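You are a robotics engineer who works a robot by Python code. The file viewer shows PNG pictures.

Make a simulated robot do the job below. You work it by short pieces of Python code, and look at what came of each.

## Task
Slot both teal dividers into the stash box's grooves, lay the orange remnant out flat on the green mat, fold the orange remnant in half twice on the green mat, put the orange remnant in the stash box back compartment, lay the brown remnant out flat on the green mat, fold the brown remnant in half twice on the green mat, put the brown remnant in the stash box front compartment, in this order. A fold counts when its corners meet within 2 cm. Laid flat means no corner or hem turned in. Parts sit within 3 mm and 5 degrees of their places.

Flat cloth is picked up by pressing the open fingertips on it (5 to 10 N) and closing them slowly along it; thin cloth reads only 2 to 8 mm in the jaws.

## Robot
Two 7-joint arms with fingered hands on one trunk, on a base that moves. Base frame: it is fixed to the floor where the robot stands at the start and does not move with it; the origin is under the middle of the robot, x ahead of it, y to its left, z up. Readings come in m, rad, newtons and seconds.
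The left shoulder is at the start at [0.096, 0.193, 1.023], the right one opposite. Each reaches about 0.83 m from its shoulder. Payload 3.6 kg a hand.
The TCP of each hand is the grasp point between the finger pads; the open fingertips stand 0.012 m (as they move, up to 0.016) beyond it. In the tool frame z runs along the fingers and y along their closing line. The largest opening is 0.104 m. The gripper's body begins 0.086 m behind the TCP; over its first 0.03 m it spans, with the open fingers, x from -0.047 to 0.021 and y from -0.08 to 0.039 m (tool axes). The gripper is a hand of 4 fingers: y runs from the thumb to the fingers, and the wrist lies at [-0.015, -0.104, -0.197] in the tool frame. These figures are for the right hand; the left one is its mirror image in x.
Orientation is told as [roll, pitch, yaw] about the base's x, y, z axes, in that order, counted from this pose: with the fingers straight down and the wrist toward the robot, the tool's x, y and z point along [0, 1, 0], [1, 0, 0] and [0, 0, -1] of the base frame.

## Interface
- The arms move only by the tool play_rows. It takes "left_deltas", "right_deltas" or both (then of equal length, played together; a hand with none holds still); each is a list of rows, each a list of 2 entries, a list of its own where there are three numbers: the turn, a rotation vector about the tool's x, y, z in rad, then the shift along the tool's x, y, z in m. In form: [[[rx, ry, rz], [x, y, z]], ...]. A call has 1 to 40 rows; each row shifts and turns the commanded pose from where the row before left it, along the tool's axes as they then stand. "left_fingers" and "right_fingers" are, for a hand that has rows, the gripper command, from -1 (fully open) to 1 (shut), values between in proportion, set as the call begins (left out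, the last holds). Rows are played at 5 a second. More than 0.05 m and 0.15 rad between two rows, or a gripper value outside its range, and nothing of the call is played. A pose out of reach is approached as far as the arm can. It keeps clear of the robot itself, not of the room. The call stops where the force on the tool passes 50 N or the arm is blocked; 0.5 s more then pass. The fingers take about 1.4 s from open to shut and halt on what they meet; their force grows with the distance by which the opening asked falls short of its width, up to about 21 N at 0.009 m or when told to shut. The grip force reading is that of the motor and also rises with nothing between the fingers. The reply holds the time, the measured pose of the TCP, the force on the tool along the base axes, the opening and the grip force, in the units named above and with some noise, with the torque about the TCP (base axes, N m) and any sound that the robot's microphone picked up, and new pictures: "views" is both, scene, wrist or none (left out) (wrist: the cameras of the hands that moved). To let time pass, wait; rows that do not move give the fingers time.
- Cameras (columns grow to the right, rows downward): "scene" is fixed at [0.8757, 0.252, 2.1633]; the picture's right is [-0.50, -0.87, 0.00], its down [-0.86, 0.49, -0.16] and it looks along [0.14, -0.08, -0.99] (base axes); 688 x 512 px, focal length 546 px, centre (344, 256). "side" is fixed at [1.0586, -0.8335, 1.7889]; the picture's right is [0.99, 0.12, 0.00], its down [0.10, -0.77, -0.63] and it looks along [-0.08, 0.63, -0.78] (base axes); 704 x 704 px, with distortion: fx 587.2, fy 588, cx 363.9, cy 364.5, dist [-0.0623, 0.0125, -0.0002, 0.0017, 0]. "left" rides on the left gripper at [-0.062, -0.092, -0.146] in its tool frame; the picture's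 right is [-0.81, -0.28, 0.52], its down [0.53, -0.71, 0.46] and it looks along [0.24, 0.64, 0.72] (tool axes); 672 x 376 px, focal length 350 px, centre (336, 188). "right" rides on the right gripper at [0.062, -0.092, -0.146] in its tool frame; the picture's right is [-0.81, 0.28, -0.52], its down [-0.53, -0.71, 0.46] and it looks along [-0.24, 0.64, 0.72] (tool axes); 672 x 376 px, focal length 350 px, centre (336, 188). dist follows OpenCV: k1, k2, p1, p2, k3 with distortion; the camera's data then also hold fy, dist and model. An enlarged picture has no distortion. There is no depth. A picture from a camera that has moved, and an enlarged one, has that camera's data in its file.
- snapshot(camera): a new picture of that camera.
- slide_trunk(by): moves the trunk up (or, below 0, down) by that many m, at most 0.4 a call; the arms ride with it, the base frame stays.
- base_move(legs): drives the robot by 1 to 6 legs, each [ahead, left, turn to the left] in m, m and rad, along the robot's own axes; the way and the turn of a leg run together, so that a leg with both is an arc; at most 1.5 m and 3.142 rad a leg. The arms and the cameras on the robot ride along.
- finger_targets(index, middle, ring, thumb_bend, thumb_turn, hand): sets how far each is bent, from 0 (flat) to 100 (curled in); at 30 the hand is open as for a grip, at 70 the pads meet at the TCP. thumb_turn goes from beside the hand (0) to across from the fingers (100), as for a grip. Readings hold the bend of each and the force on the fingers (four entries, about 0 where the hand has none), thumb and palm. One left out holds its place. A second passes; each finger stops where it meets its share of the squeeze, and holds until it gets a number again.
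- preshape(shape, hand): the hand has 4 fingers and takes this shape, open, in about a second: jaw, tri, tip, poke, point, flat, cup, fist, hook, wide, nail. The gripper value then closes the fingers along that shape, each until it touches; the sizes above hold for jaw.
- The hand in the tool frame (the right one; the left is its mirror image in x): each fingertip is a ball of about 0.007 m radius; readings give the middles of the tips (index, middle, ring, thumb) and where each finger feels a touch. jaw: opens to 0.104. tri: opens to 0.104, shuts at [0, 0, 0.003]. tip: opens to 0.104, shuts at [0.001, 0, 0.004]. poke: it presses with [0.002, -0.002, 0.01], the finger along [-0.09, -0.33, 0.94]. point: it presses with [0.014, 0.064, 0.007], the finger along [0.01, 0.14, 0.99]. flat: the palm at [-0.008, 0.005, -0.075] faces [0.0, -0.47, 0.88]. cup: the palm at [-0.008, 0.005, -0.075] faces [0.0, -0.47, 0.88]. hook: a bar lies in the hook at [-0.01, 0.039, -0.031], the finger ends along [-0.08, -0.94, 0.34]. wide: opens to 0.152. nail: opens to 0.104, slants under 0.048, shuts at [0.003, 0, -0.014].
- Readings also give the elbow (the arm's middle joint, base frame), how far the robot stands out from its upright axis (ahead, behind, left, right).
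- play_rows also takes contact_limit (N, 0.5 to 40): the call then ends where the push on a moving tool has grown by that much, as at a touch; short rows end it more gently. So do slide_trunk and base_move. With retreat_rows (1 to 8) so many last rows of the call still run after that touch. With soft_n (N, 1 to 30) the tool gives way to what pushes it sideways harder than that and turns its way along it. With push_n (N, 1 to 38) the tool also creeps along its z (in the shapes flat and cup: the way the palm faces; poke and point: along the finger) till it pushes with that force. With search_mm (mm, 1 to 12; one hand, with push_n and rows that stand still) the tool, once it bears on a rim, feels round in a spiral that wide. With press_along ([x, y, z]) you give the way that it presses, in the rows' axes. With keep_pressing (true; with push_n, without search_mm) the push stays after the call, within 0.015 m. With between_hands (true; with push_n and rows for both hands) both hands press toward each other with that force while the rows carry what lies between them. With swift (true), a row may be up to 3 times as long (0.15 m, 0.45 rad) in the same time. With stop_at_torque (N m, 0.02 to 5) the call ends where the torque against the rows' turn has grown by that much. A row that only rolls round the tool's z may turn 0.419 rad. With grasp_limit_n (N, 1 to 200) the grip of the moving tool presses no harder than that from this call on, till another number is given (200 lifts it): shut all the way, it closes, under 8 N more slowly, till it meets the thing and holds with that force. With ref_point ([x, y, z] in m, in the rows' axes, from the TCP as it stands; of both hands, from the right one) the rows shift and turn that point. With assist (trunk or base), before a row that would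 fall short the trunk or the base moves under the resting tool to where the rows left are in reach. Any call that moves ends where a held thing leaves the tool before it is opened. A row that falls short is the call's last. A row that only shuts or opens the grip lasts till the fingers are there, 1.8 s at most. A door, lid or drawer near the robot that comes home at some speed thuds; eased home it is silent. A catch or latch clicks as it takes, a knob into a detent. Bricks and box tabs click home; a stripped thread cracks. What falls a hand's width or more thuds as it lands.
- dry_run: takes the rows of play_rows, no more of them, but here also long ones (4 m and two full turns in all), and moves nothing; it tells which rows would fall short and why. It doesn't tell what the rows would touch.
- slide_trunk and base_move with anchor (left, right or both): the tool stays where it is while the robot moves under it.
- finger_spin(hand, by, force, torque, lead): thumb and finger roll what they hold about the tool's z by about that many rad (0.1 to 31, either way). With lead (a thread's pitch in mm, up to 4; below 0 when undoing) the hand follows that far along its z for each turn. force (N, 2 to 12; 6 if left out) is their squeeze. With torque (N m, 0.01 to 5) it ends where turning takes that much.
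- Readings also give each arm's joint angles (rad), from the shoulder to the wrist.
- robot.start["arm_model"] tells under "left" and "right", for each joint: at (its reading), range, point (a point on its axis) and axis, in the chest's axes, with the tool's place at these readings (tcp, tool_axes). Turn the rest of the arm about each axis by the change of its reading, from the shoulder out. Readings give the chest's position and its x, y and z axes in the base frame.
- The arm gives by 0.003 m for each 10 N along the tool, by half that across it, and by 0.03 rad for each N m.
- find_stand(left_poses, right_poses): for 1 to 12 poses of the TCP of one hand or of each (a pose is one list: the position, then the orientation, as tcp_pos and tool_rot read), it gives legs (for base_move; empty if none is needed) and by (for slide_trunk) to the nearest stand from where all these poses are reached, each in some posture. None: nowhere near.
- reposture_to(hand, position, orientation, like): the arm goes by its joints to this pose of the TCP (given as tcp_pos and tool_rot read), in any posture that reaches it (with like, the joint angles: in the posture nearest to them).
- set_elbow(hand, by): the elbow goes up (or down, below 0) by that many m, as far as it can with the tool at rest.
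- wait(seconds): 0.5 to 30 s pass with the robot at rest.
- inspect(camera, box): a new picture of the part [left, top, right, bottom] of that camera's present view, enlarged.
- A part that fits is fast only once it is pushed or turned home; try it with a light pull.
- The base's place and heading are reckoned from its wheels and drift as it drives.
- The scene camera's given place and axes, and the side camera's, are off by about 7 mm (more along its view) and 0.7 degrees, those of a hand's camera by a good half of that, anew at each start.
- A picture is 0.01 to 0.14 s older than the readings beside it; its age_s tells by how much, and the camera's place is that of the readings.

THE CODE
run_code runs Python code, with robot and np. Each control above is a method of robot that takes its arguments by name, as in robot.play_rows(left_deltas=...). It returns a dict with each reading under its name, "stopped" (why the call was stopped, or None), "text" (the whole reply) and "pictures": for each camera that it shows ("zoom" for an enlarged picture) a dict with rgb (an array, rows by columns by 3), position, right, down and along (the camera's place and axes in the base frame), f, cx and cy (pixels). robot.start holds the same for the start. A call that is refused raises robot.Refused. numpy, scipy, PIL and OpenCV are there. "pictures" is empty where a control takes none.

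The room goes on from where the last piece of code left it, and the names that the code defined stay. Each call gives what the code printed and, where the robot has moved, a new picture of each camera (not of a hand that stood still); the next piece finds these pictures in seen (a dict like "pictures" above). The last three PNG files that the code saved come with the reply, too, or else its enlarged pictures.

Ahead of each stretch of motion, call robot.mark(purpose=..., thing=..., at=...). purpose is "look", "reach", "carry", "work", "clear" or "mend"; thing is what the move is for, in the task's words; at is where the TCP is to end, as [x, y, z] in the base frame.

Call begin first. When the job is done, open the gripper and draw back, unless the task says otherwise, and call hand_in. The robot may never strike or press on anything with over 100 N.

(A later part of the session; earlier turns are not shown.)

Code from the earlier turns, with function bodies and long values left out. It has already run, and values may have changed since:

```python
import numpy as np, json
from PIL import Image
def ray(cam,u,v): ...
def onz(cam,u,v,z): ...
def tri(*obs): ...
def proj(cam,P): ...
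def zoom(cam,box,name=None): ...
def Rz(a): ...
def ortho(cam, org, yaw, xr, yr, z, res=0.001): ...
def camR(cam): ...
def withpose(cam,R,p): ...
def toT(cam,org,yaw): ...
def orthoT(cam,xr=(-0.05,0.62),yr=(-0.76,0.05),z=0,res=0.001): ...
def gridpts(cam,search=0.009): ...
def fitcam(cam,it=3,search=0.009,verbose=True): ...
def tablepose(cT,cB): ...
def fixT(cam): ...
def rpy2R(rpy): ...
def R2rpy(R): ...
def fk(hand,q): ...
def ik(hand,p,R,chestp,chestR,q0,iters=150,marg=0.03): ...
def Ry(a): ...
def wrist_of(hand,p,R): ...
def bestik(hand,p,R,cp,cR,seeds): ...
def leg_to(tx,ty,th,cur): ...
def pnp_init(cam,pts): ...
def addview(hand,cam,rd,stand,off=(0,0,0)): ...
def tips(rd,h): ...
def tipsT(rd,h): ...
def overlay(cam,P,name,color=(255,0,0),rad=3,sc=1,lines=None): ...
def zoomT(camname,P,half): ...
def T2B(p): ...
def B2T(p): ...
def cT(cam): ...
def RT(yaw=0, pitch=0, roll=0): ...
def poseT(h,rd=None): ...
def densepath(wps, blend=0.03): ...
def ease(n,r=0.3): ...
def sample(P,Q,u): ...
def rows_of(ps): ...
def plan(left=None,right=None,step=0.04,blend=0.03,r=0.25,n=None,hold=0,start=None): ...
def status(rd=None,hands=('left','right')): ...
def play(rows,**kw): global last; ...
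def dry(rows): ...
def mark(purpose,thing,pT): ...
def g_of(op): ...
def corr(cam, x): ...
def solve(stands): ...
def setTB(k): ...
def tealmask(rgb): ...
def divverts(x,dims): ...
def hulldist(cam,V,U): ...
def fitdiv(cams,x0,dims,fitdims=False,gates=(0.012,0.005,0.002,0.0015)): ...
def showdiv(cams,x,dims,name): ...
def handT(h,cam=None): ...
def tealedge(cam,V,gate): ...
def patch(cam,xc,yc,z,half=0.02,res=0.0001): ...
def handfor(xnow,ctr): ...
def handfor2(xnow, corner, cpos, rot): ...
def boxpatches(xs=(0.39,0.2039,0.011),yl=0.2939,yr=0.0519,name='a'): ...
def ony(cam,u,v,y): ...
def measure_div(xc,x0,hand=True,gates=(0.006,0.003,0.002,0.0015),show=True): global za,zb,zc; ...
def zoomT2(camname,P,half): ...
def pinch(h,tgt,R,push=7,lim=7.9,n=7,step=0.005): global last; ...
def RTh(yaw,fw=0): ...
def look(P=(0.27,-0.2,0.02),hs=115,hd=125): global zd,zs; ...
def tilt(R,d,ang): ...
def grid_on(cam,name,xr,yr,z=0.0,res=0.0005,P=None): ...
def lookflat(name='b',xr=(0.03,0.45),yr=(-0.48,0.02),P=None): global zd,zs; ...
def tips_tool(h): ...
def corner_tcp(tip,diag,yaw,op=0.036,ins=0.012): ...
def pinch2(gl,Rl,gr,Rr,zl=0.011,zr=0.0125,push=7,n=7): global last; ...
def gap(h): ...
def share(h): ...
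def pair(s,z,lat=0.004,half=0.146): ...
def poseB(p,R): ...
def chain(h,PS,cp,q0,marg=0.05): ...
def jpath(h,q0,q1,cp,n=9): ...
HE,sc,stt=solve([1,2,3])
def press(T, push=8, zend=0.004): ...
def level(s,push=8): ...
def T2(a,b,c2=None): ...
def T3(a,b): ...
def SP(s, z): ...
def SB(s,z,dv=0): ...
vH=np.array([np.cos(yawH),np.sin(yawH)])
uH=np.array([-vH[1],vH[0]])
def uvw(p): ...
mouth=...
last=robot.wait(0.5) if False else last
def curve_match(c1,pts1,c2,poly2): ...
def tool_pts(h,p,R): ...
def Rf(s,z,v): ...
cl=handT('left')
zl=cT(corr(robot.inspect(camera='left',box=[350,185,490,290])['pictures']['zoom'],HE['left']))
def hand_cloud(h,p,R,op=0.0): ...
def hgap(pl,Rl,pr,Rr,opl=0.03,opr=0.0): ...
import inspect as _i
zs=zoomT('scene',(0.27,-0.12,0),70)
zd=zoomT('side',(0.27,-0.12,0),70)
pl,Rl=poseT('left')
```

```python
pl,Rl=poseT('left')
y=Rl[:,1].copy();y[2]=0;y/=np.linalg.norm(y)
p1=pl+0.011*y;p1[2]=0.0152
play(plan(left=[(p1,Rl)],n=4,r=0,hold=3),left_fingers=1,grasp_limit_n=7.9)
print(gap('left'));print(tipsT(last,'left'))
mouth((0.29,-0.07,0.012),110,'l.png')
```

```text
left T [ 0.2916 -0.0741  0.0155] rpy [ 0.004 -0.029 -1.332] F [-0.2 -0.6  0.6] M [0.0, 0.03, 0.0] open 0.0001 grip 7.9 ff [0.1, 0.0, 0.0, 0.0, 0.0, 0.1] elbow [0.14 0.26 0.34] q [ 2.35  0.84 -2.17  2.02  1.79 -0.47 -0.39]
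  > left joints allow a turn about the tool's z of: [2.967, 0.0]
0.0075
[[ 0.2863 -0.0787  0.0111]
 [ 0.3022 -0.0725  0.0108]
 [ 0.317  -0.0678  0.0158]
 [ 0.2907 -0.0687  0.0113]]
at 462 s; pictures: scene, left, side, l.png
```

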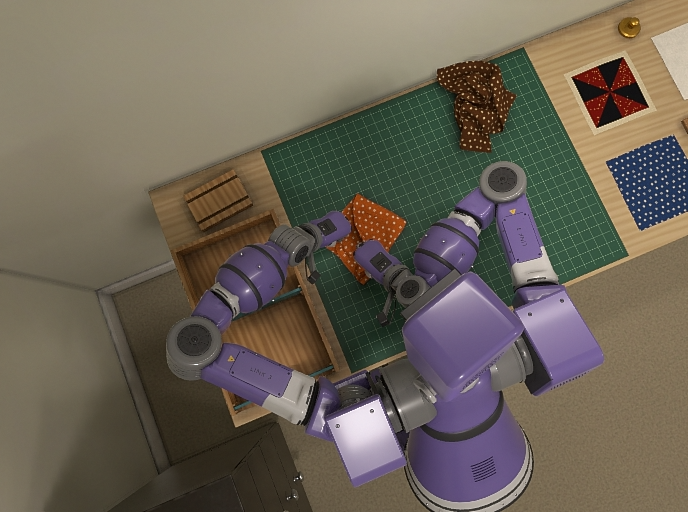

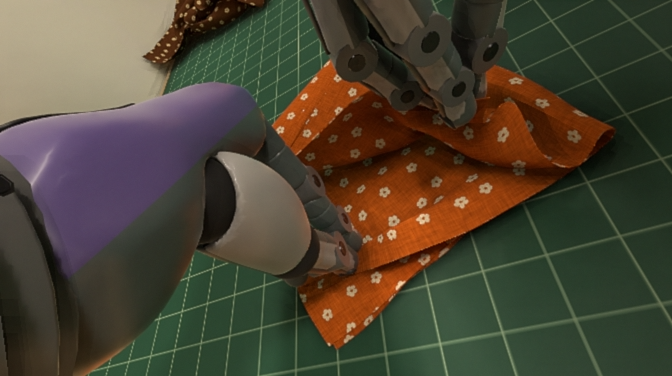

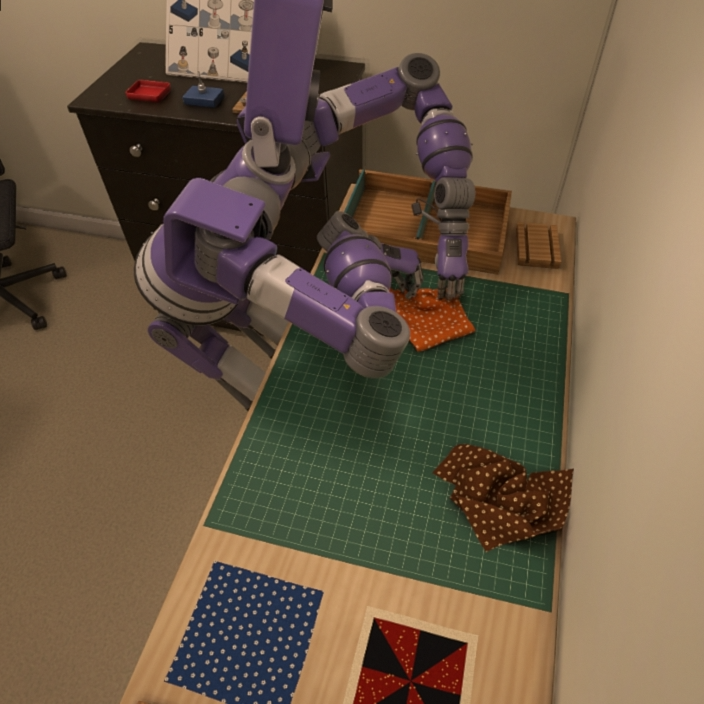

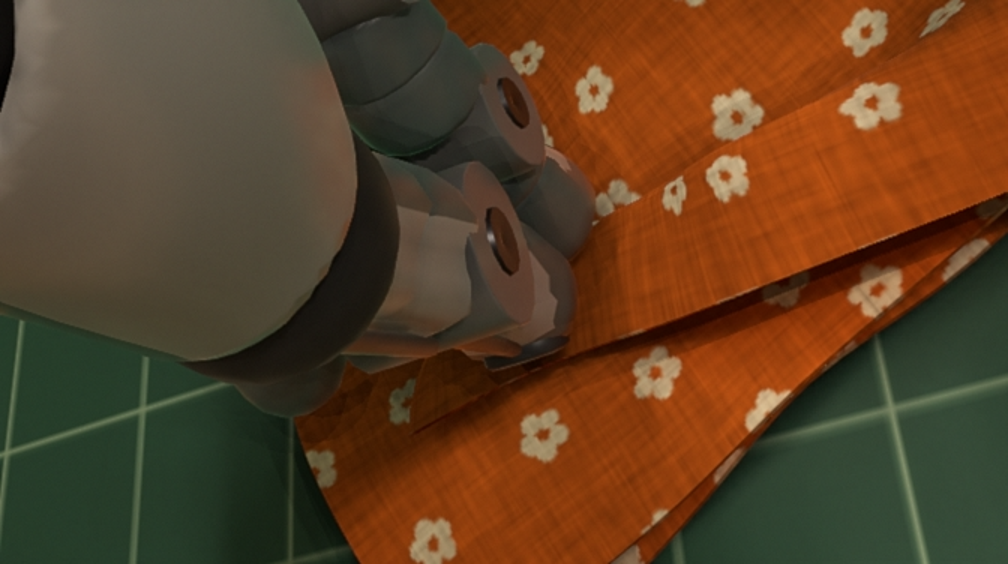

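```python
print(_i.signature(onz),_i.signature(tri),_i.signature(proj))
for z in (0.004,0.007,0.01):
    p=onz(zl,(415*2/3,433*2/3),z);print(p,uvw(p))
cl=handT('left')
for uv in [(334,347),(336,349),(612,131)]:
    p=onz(cl,uv,0.003);print(uv,p,uvw(p))
```

```text
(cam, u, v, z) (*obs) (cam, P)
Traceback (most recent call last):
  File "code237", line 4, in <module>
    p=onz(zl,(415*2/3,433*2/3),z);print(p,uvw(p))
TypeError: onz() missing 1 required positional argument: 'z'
at 462 s; pictures: none, as the robot has not moved
```

```python
for z in (0.004,0.007,0.01):
    p=onz(zl,415*2/3,433*2/3,z);print(p,uvw(p))
cl=handT('left')
for uv in [(334,347),(336,349),(612,131)]:
    p=onz(cl,*uv,0.003);print(uv,p,uvw(p))
print([uvw(t) for t in tipsT(last,'left')])
```

```text
[ 0.308  -0.0597  0.004 ] [0.0407 0.0197 0.004 ]
[ 0.306  -0.0584  0.007 ] [0.0393 0.0178 0.007 ]
[ 0.3041 -0.0571  0.01  ] [0.0379 0.0159 0.01  ]
(334, 347) [ 0.304  -0.0313  0.003 ] [ 0.0469 -0.0083  0.003 ]
(336, 349) [ 0.3029 -0.0302  0.003 ] [ 0.0462 -0.0097  0.003 ]
(612, 131) [ 0.1615 -0.0928  0.003 ] [-0.1082 -0.0006  0.003 ]
[array([0.0137, 0.0299, 0.0111]), array([0.0308, 0.0296, 0.0108]), array([0.0463, 0.0304, 0.0158]), array([0.0213, 0.0221, 0.0113])]
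at 462 s; pictures: none, as the robot has not moved
```

```python
pl,Rl=poseT('left')
d=np.r_[0.019*uH+0.008*vH,0]
p1=pl+np.array([0,0,0.008])+0.4*d; p2=pl+d+np.array([0,0,0.006])
mark('mend','orange remnant',p2)
play(plan(left=[(p1,Rl),(p2,Rl)],step=0.007,blend=0.005),grasp_limit_n=10)
print(gap('left'))
mouth((0.29,-0.055,0.012),110,'l.png')
zd=zoomT('side',(0.27,-0.1,0),60);Image.fromarray(zd['rgb']).save('a.png')
```

```text
left T [ 0.2927 -0.053   0.0232] rpy [ 0.004 -0.029 -1.331] F [-0.5 -0.4 -0.4] M [0.0, 0.04, -0.01] open 0.0001 grip 10.0 ff [0.0, 0.1, 0.1, 0.0, 0.1, 0.1] elbow [0.13 0.28 0.33] q [ 2.35  0.92 -2.14  2.02  1.85 -0.52 -0.48]
  > left joints allow a turn about the tool's z of: [2.967, 0.0]
0.0054
at 465 s; pictures: scene, left, side, l.png, a.png
```

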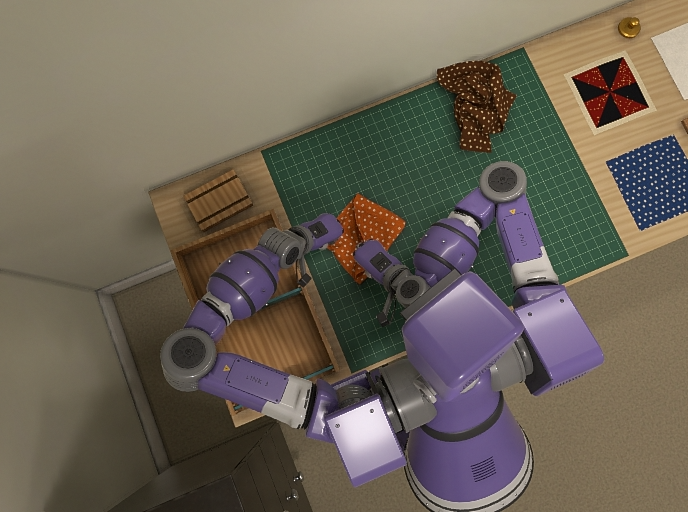

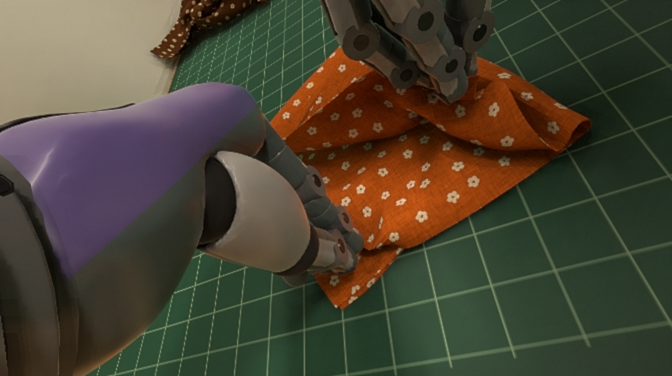

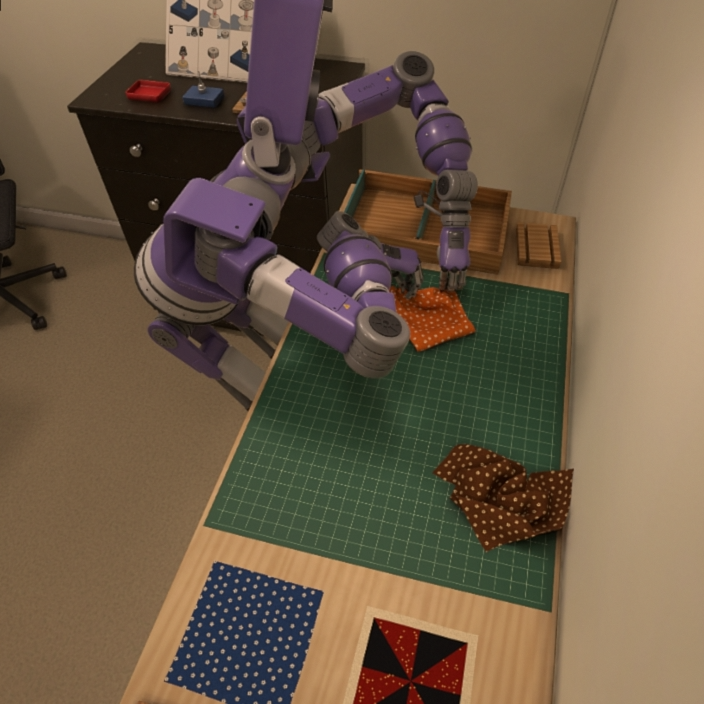

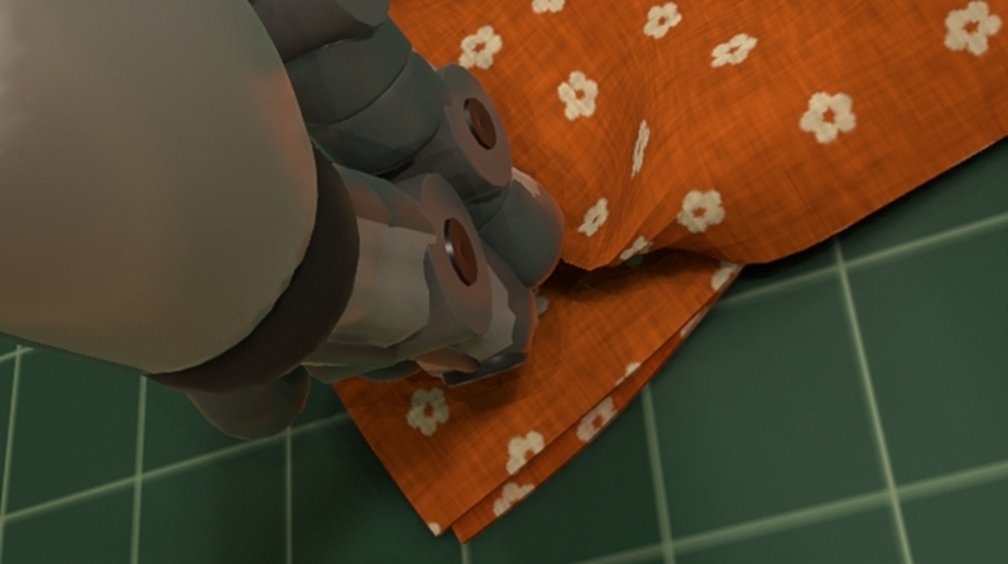

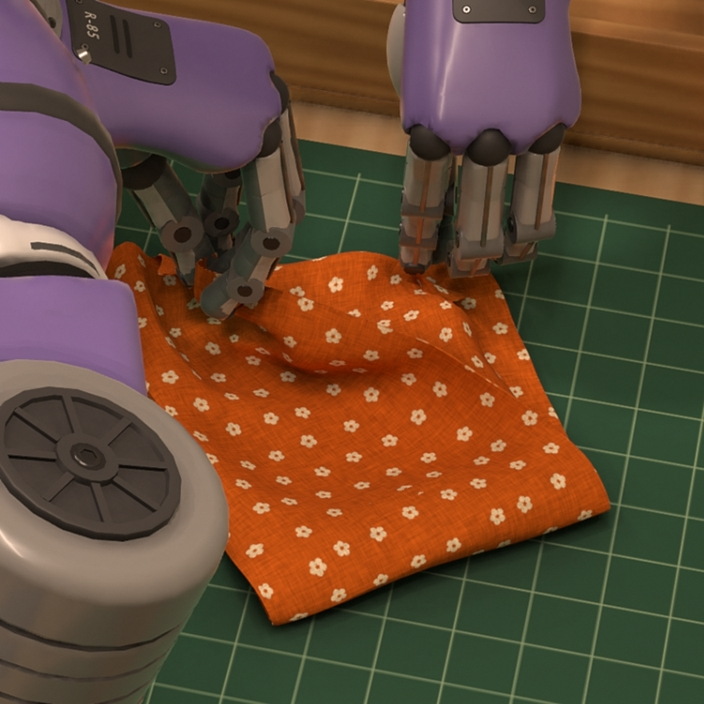

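```python
zd=zoomT('side',(0.335,-0.11,0),32);Image.fromarray(zd['rgb']).resize((900,900)).save('a.png')
zs=zoomT('scene',(0.335,-0.11,0),40);Image.fromarray(zs['rgb']).resize((1032,768)).save('s.png')
cr=handT('right');Image.fromarray(cr['rgb']).resize((1344,752)).save('r.png')
```

```text
at 469 s; pictures: a.png, s.png, r.png
```

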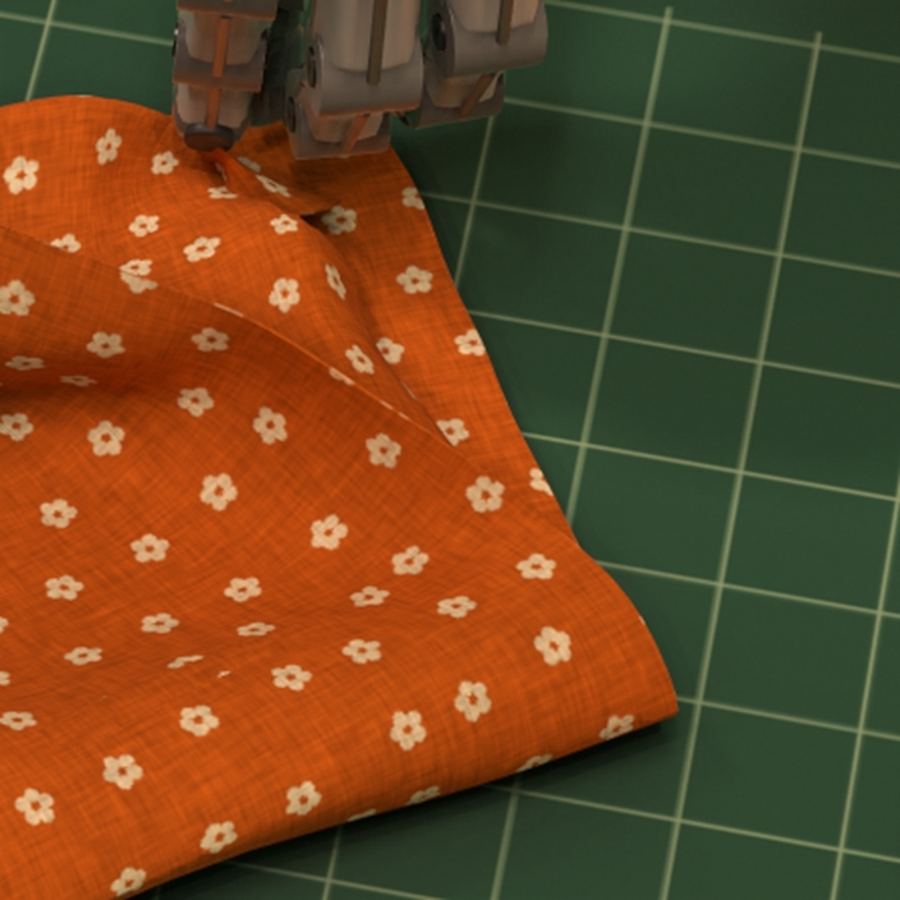

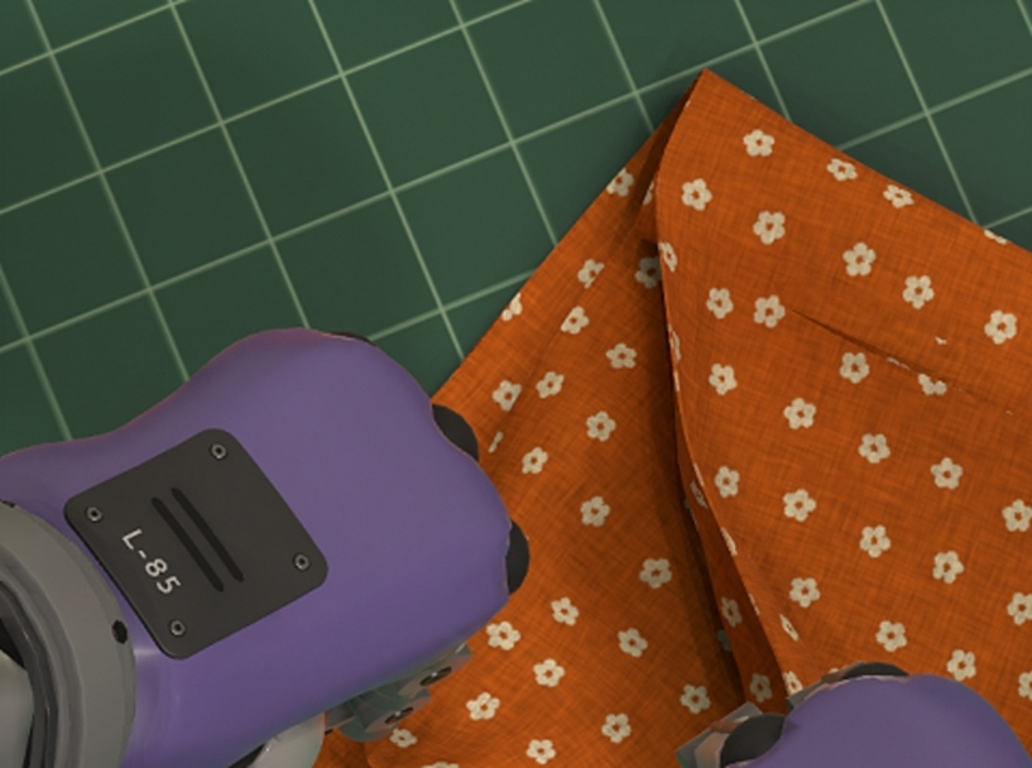

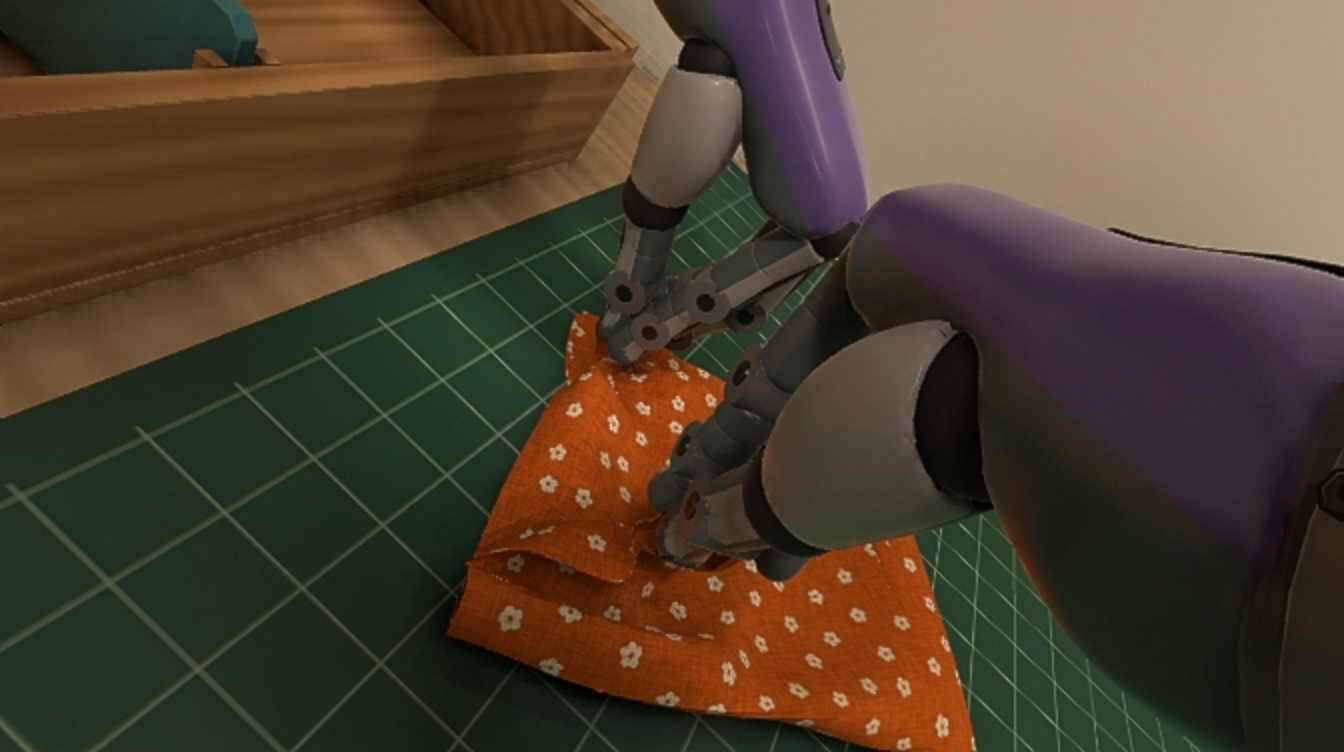

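```python
k=704/900
for uv in [(330,212),(285,215),(215,150),(340,270),(440,440),(580,550),(677,712),(395,150)]:
    print(uv,[uvw(onz(zd,uv[0]*k,uv[1]*k,z)) for z in (0.005,0.012,0.02)])
print([uvw(t) for t in tipsT(last,'left')])
cr=handT('right');uv=proj(cr,(0.295,-0.062,0.01))[0];print(uv)
zr=cT(corr(robot.inspect(camera='right',box=[int(uv[0]-50),int(uv[1]-28),int(uv[0]+50),int(uv[1]+28)])['pictures']['zoom'],HE['right']))
Image.fromarray(zr['rgb']).resize((1008,564)).save('r.png')
zd2=zoomT('side',(0.30,-0.065,0.01),18);Image.fromarray(zd2['rgb']).resize((900,900)).save('a.png')
```

```text
(330, 212) [array([0.0389, 0.0232, 0.005 ]), array([0.0367, 0.0301, 0.012 ]), array([0.0342, 0.0379, 0.02  ])]
(285, 215) [array([0.0314, 0.0231, 0.005 ]), array([0.0293, 0.0299, 0.012 ]), array([0.0268, 0.0377, 0.02  ])]
(215, 150) [array([0.0228, 0.0068, 0.005 ]), array([0.0208, 0.0137, 0.012 ]), array([0.0184, 0.0216, 0.02  ])]
(340, 270) [array([0.0378, 0.0366, 0.005 ]), array([0.0357, 0.0434, 0.012 ]), array([0.0332, 0.0511, 0.02  ])]
(440, 440) [array([0.0461, 0.0762, 0.005 ]), array([0.0439, 0.0827, 0.012 ]), array([0.0414, 0.09  , 0.02  ])]
(580, 550) [array([0.0633, 0.1025, 0.005 ]), array([0.0609, 0.1087, 0.012 ]), array([0.0582, 0.1159, 0.02  ])]
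(677, 712) [array([0.0708, 0.1381, 0.005 ]), array([0.0684, 0.1441, 0.012 ]), array([0.0657, 0.151 , 0.02  ])]
(395, 150) [array([0.0525, 0.0102, 0.005 ]), array([0.0502, 0.0171, 0.012 ]), array([0.0477, 0.0251, 0.02  ])]
[array([0.0218, 0.0086, 0.02  ]), array([0.04  , 0.0101, 0.0179]), array([0.0548, 0.0111, 0.0235]), array([0.0304, 0.0039, 0.0198])]
[315.372  181.2549]
at 472 s; pictures: r.png, a.png
```

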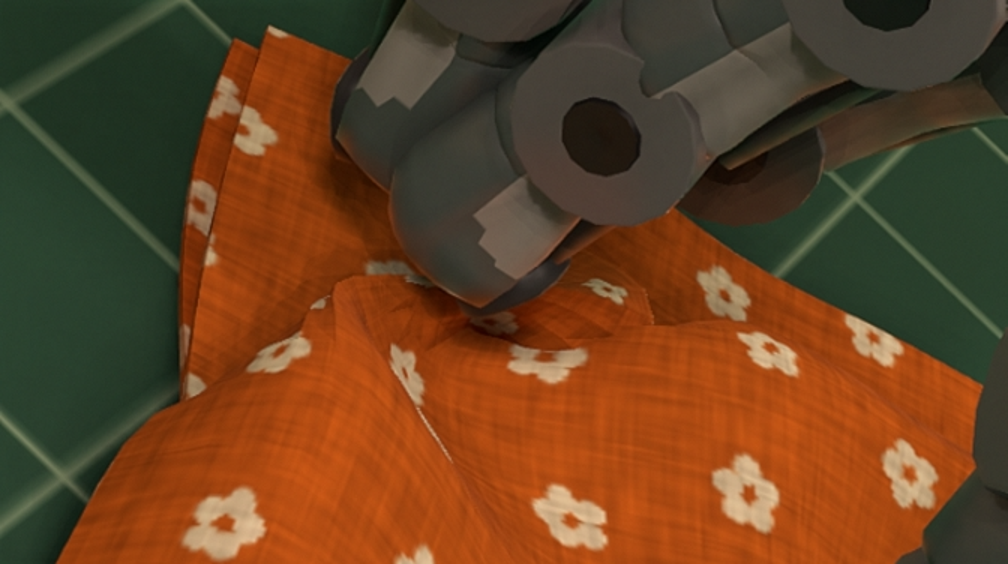

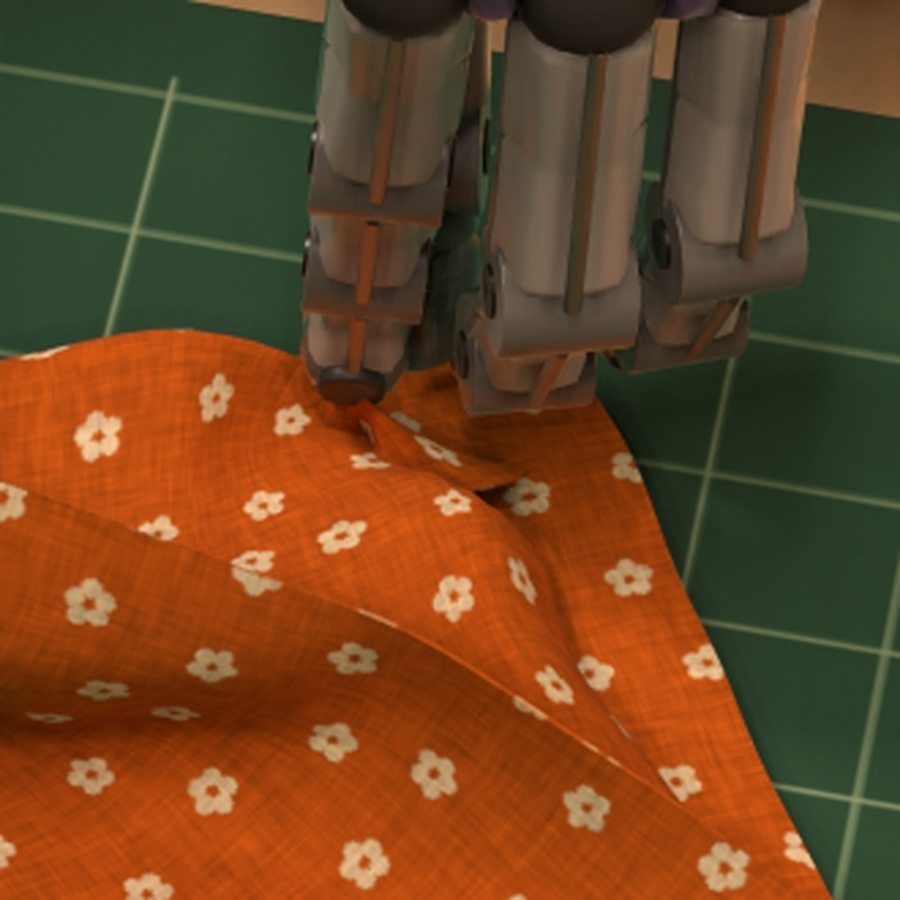

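```python
k=704/900
for a,b in [((530,475),(640,283)),((530,475),(652,322)),((478,492),(652,322)),((350,402),(335,285))]:
    r=tri((zd2,a[0]*k,a[1]*k),(zr,b[0]*2/3,b[1]*2/3));print(r, uvw(r[0]) if isinstance(r,tuple) else uvw(r))
```

```text
(array([ 0.3089, -0.0682,  0.0103]), [0.0012, 0.0012]) [0.0385 0.0279 0.0103]
(array([ 0.3083, -0.0701,  0.0102]), [0.0027, 0.0027]) [0.0373 0.0295 0.0102]
(array([ 0.3036, -0.0719,  0.011 ]), [0.0001, 0.0001]) [0.0323 0.0296 0.011 ]
(array([ 0.2857, -0.0531,  0.0049]), [0.0006, 0.0006]) [0.0221 0.0057 0.0049]
at 472 s; pictures: none, as the robot has not moved
```

```python
pl,Rl=poseT('left')
RLc=RT(-1.21,0.03)
p2=np.array(SB(0.022,0.040,0.033))
print(hgap(p2,RLc,*poseT('right')))
rows=plan(left=[(pl+[0,0,0.017],Rl),(p2,RLc)],step=0.012,blend=0.01)
print(robot.dry_run(**rows)['text'][:200])
mark('mend','orange remnant',p2)
play(rows,left_fingers=g_of(0.034))
print([uvw(t) for t in tipsT(last,'left')])
mouth((0.30,-0.062,0.012),80,'l.png')
cr=handT('right');uv=proj(cr,(0.30,-0.062,0.01))[0]
zr=cT(corr(robot.inspect(camera='right',box=[int(uv[0]-50),int(uv[1]-28),int(uv[0]+50),int(uv[1]+28)])['pictures']['zoom'],HE['right']))
Image.fromarray(zr['rgb']).resize((1008,564)).save('r.png')
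zd2=zoomT('side',(0.30,-0.065,0.01),18);Image.fromarray(zd2['rgb']).resize((900,900)).save('a.png')
```

```text
(np.float64(0.043), array([ 0.291, -0.098,  0.111]), array([ 0.251, -0.111,  0.1  ]))
every row is in reach
left fingertips at the last pose, as now bent (base frame): [[1.115, 0.145, 0.856], [1.132, 0.15, 0.855], [1.148, 0.154, 0.86], [1.121, 0.152, 0.856]]
left T [ 0.3005 -0.0656  0.0382] rpy [-0.001 -0.035 -1.208] F [-0.5  0.7  0.2] M [0.01, 0.02, 0.01] open 0.0333 grip 0.0 ff [0.0, 0.1, 0.0, 0.0, 0.0, 0.1] elbow [0.13 0.27 0.35] q [ 2.4   0.89 -2.14  2.05  1.69 -0.5  -0.18]
  > left joints allow a turn about the tool's z of: [3.142, 0.0]
[array([0.0248, 0.0466, 0.0351]), array([0.0432, 0.0469, 0.0351]), array([0.059 , 0.0468, 0.0393]), array([ 0.0309, -0.0024,  0.0344])]
at 476 s; pictures: scene, left, side, l.png, r.png, a.png
```

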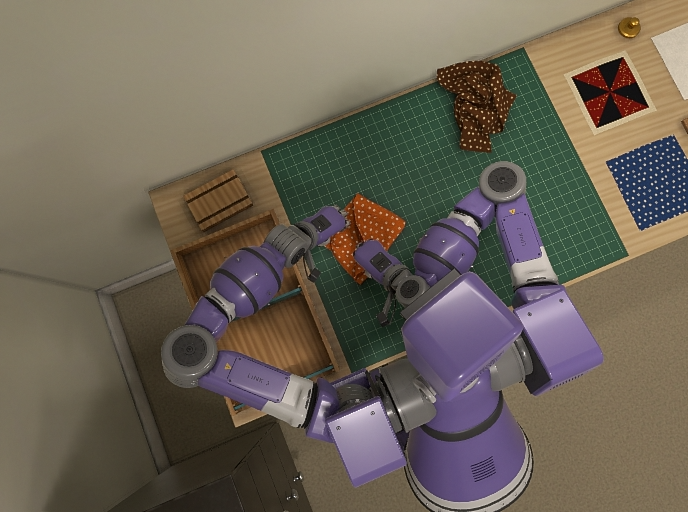

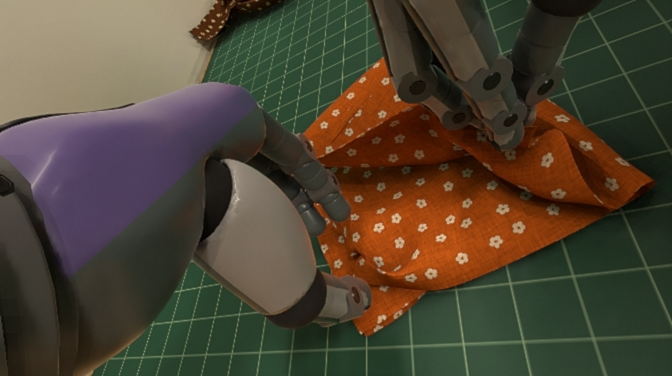

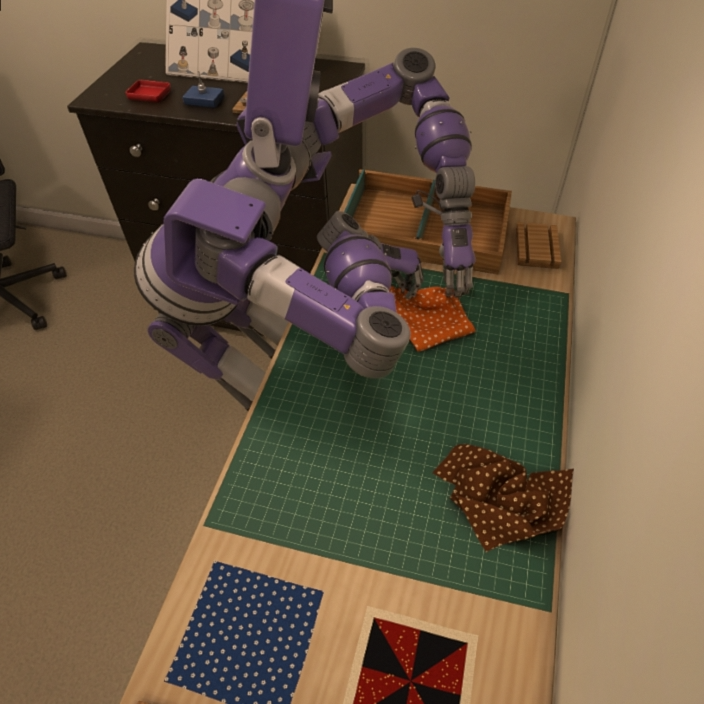

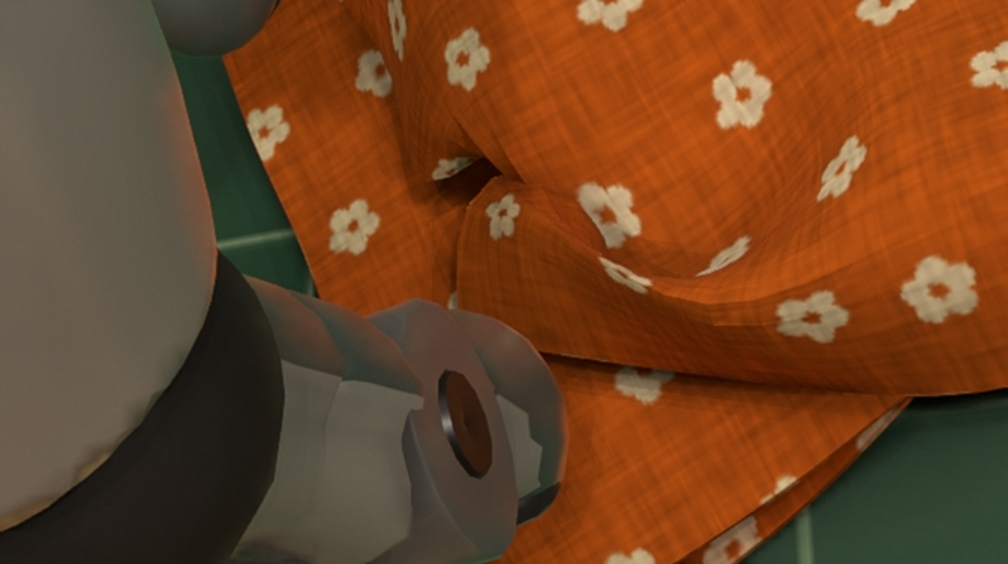

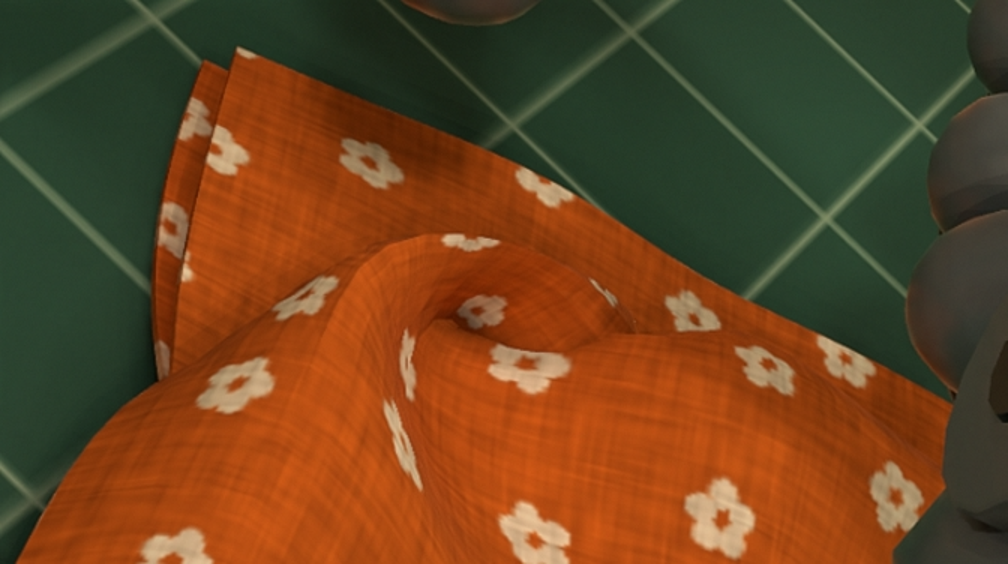

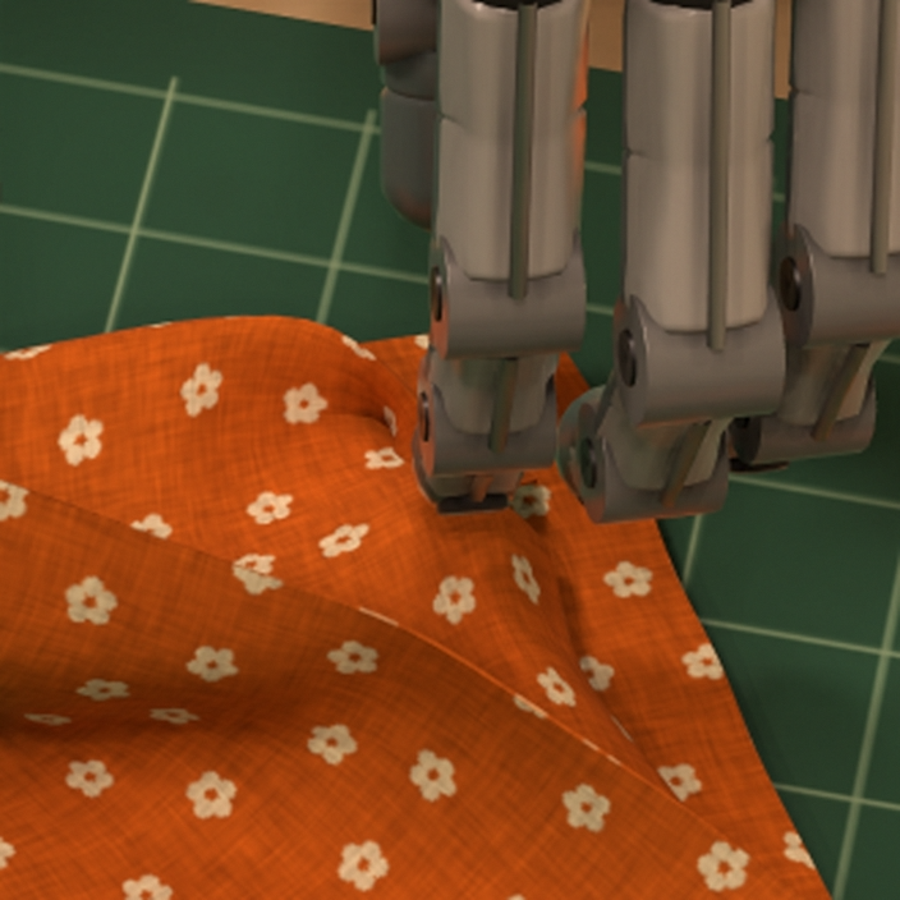

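```python
def curve_match(camA,PA,camB,PB,n=200):
    PB=np.array(PB,float);t=np.linspace(0,len(PB)-1,n);D=np.c_[np.interp(t,range(len(PB)),PB[:,0]),np.interp(t,range(len(PB)),PB[:,1])]
    out=[]
    for a in PA:
        rs=[tri((camA,*a),(camB,*b)) for b in D];j=int(np.argmin([r[1][0]+ (1 if not -0.005<r[0][2]<0.07 else 0) for r in rs]));out.append(rs[j][0]);print(a,uvw(rs[j][0]),rs[j][1],round(t[j],1))
    return np.array(out)
PA=np.array([(705,70),(675,130),(658,190),(660,260),(672,350),(680,440),(705,495),(740,560),(790,680)])*2/3
PB=np.array([(677,712),(640,620),(580,550),(480,470),(400,410),(330,365),(220,303),(130,268),(0,228)])*704/900
C=curve_match(zs,PA,zd,PB)
print(np.linalg.norm(np.diff(C,axis=0),axis=1).sum(), uvw(poseT('right')[0]))
```

```text
[470.      46.6667] [0.0682 0.1427 0.0121] [0.0, 0.0] 0.1
[450.      86.6667] [0.0616 0.1283 0.0221] [0.0, 0.0] 1.3
[438.6667 126.6667] [0.0547 0.1173 0.0251] [0.0001, 0.0001] 2.2
[440.     173.3333] [0.0438 0.1073 0.0298] [0.0001, 0.0001] 2.9
[448.     233.3333] [0.0283 0.0957 0.0373] [0.0, 0.0] 4.3
[453.3333 293.3333] [0.0142 0.0843 0.0409] [0.0001, 0.0001] 5.5
[470. 330.] [0.0026 0.0796 0.0464] [0.0, 0.0] 6.2
[493.3333 373.3333] [-0.0116  0.0751  0.0512] [0.0001, 0.0001] 7.2
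[526.6667 453.3333] [-0.031   0.0667  0.0521] [0.0032, 0.0032] 8.0
0.13728900581991366 [-0.065   0.0294  0.0509]
at 476 s; pictures: none, as the robot has not moved
```

```python
for uv in [(900,398),(700,375),(540,355),(455,340),(455,305),(410,170),(388,60)]:
    print(uv,uvw(onz(zl,uv[0]*2/3,uv[1]*2/3,0.005)))
for a,b in [((503,215),(603,293)),((625,275),(470,242)),((812,318),(305,297)),((938,288),(235,385)),((608,213),(482,310)),((742,95),(528,368)),((466,58),(765,368))]:
    r=tri((zl,a[0]*2/3,a[1]*2/3),(zr,b[0]*2/3,b[1]*2/3));print(a,uvw(r[0]),r[1])
```

```text
(900, 398) [ 0.0059 -0.0034  0.005 ]
(700, 375) [0.0208 0.0064 0.005 ]
(540, 355) [0.034  0.0152 0.005 ]
(455, 340) [0.0414 0.0206 0.005 ]
(455, 305) [0.0403 0.0237 0.005 ]
(410, 170) [0.0403 0.0389 0.005 ]
(388, 60) [0.0389 0.0515 0.005 ]
(503, 215) [0.0291 0.0239 0.0159] [0.0009, 0.0009]
(625, 275) [0.0192 0.0105 0.0207] [0.0008, 0.0008]
(812, 318) [0.007  0.0008 0.018 ] [0.0007, 0.0007]
(938, 288) [-0.0026 -0.0011  0.0159] [0.0005, 0.0005]
(608, 213) [0.0191 0.0161 0.0172] [0.0011, 0.0011]
(742, 95) [0.0027 0.0157 0.0264] [0.0003, 0.0003]
(466, 58) [0.0257 0.0368 0.0205] [0.0007, 0.0007]
at 476 s; pictures: none, as the robot has not moved
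```

```python
RLc=RT(-1.21,0.02)
p2=np.array(SB(0.0385,0.028,0.0275));p3=np.array(SB(0.0385,0.009,0.0275))
mark('mend','orange remnant',p3)
play(plan(left=[(p2,RLc)],step=0.008),left_fingers=g_of(0.029))
play(plan(left=[(p3,RLc)],step=0.004,r=0),contact_limit=1.5)
print(last['stopped']);print([uvw(t) for t in tipsT(last,'left')])
mouth((0.30,-0.072,0.012),90,'l.png')
cr=handT('right');uv=proj(cr,(0.30,-0.072,0.01))[0]
zr=cT(corr(robot.inspect(camera='right',box=[int(uv[0]-60),int(uv[1]-34),int(uv[0]+60),int(uv[1]+34)])['pictures']['zoom'],HE['right']))
Image.fromarray(zr['rgb']).resize((1008,564)).save('r.png')
```

```text
left T [ 0.3025 -0.0809  0.0286] rpy [-0.004 -0.022 -1.208] F [-0.1  0.4 -0.1] M [0.03, 0.01, 0.01] open 0.0284 grip 0.1 ff [0.0, 0.0, 0.0, 0.1, 0.0, 0.1] elbow [0.15 0.26 0.34] q [ 2.38  0.82 -2.15  2.04  1.63 -0.48 -0.1 ]
  > left joints allow a turn about the tool's z of: [0.0, 0.0]
STOPPED: stopped in row 6 (left hand): the force on the tool changed by as much as was asked; the commanded pose now lies on the row's line, as far along as the tool got
left T [ 0.3014 -0.0821  0.0145] rpy [ 0.003 -0.014 -1.208] F [ 0.1 -0.2  0.8] M [-0.02, 0.05, 0.0] open 0.0295 grip 0.1 ff [0.0, 0.1, 0.0, 0.0, 0.0, 0.0] elbow [0.15 0.25 0.34] q [ 2.35  0.81 -2.16  2.03  1.57 -0.46 -0.06]
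  > left joints allow a turn about the tool's z of: [0.0, 0.0]
  > stopped in row 6 (left hand): the force on the tool changed by as much as was asked; the commanded pose now lies on the row's line, as far along as the tool got
stopped in row 6 (left hand): the force on the tool changed by as much as was asked; the commanded pose now lies on the row's line, as far along as the tool got
[array([0.0208, 0.0605, 0.0104]), array([0.0373, 0.0604, 0.011 ]), array([0.0539, 0.0602, 0.0149]), array([0.0265, 0.0167, 0.0114])]
at 479 s; pictures: scene, left, side, l.png, r.png
```

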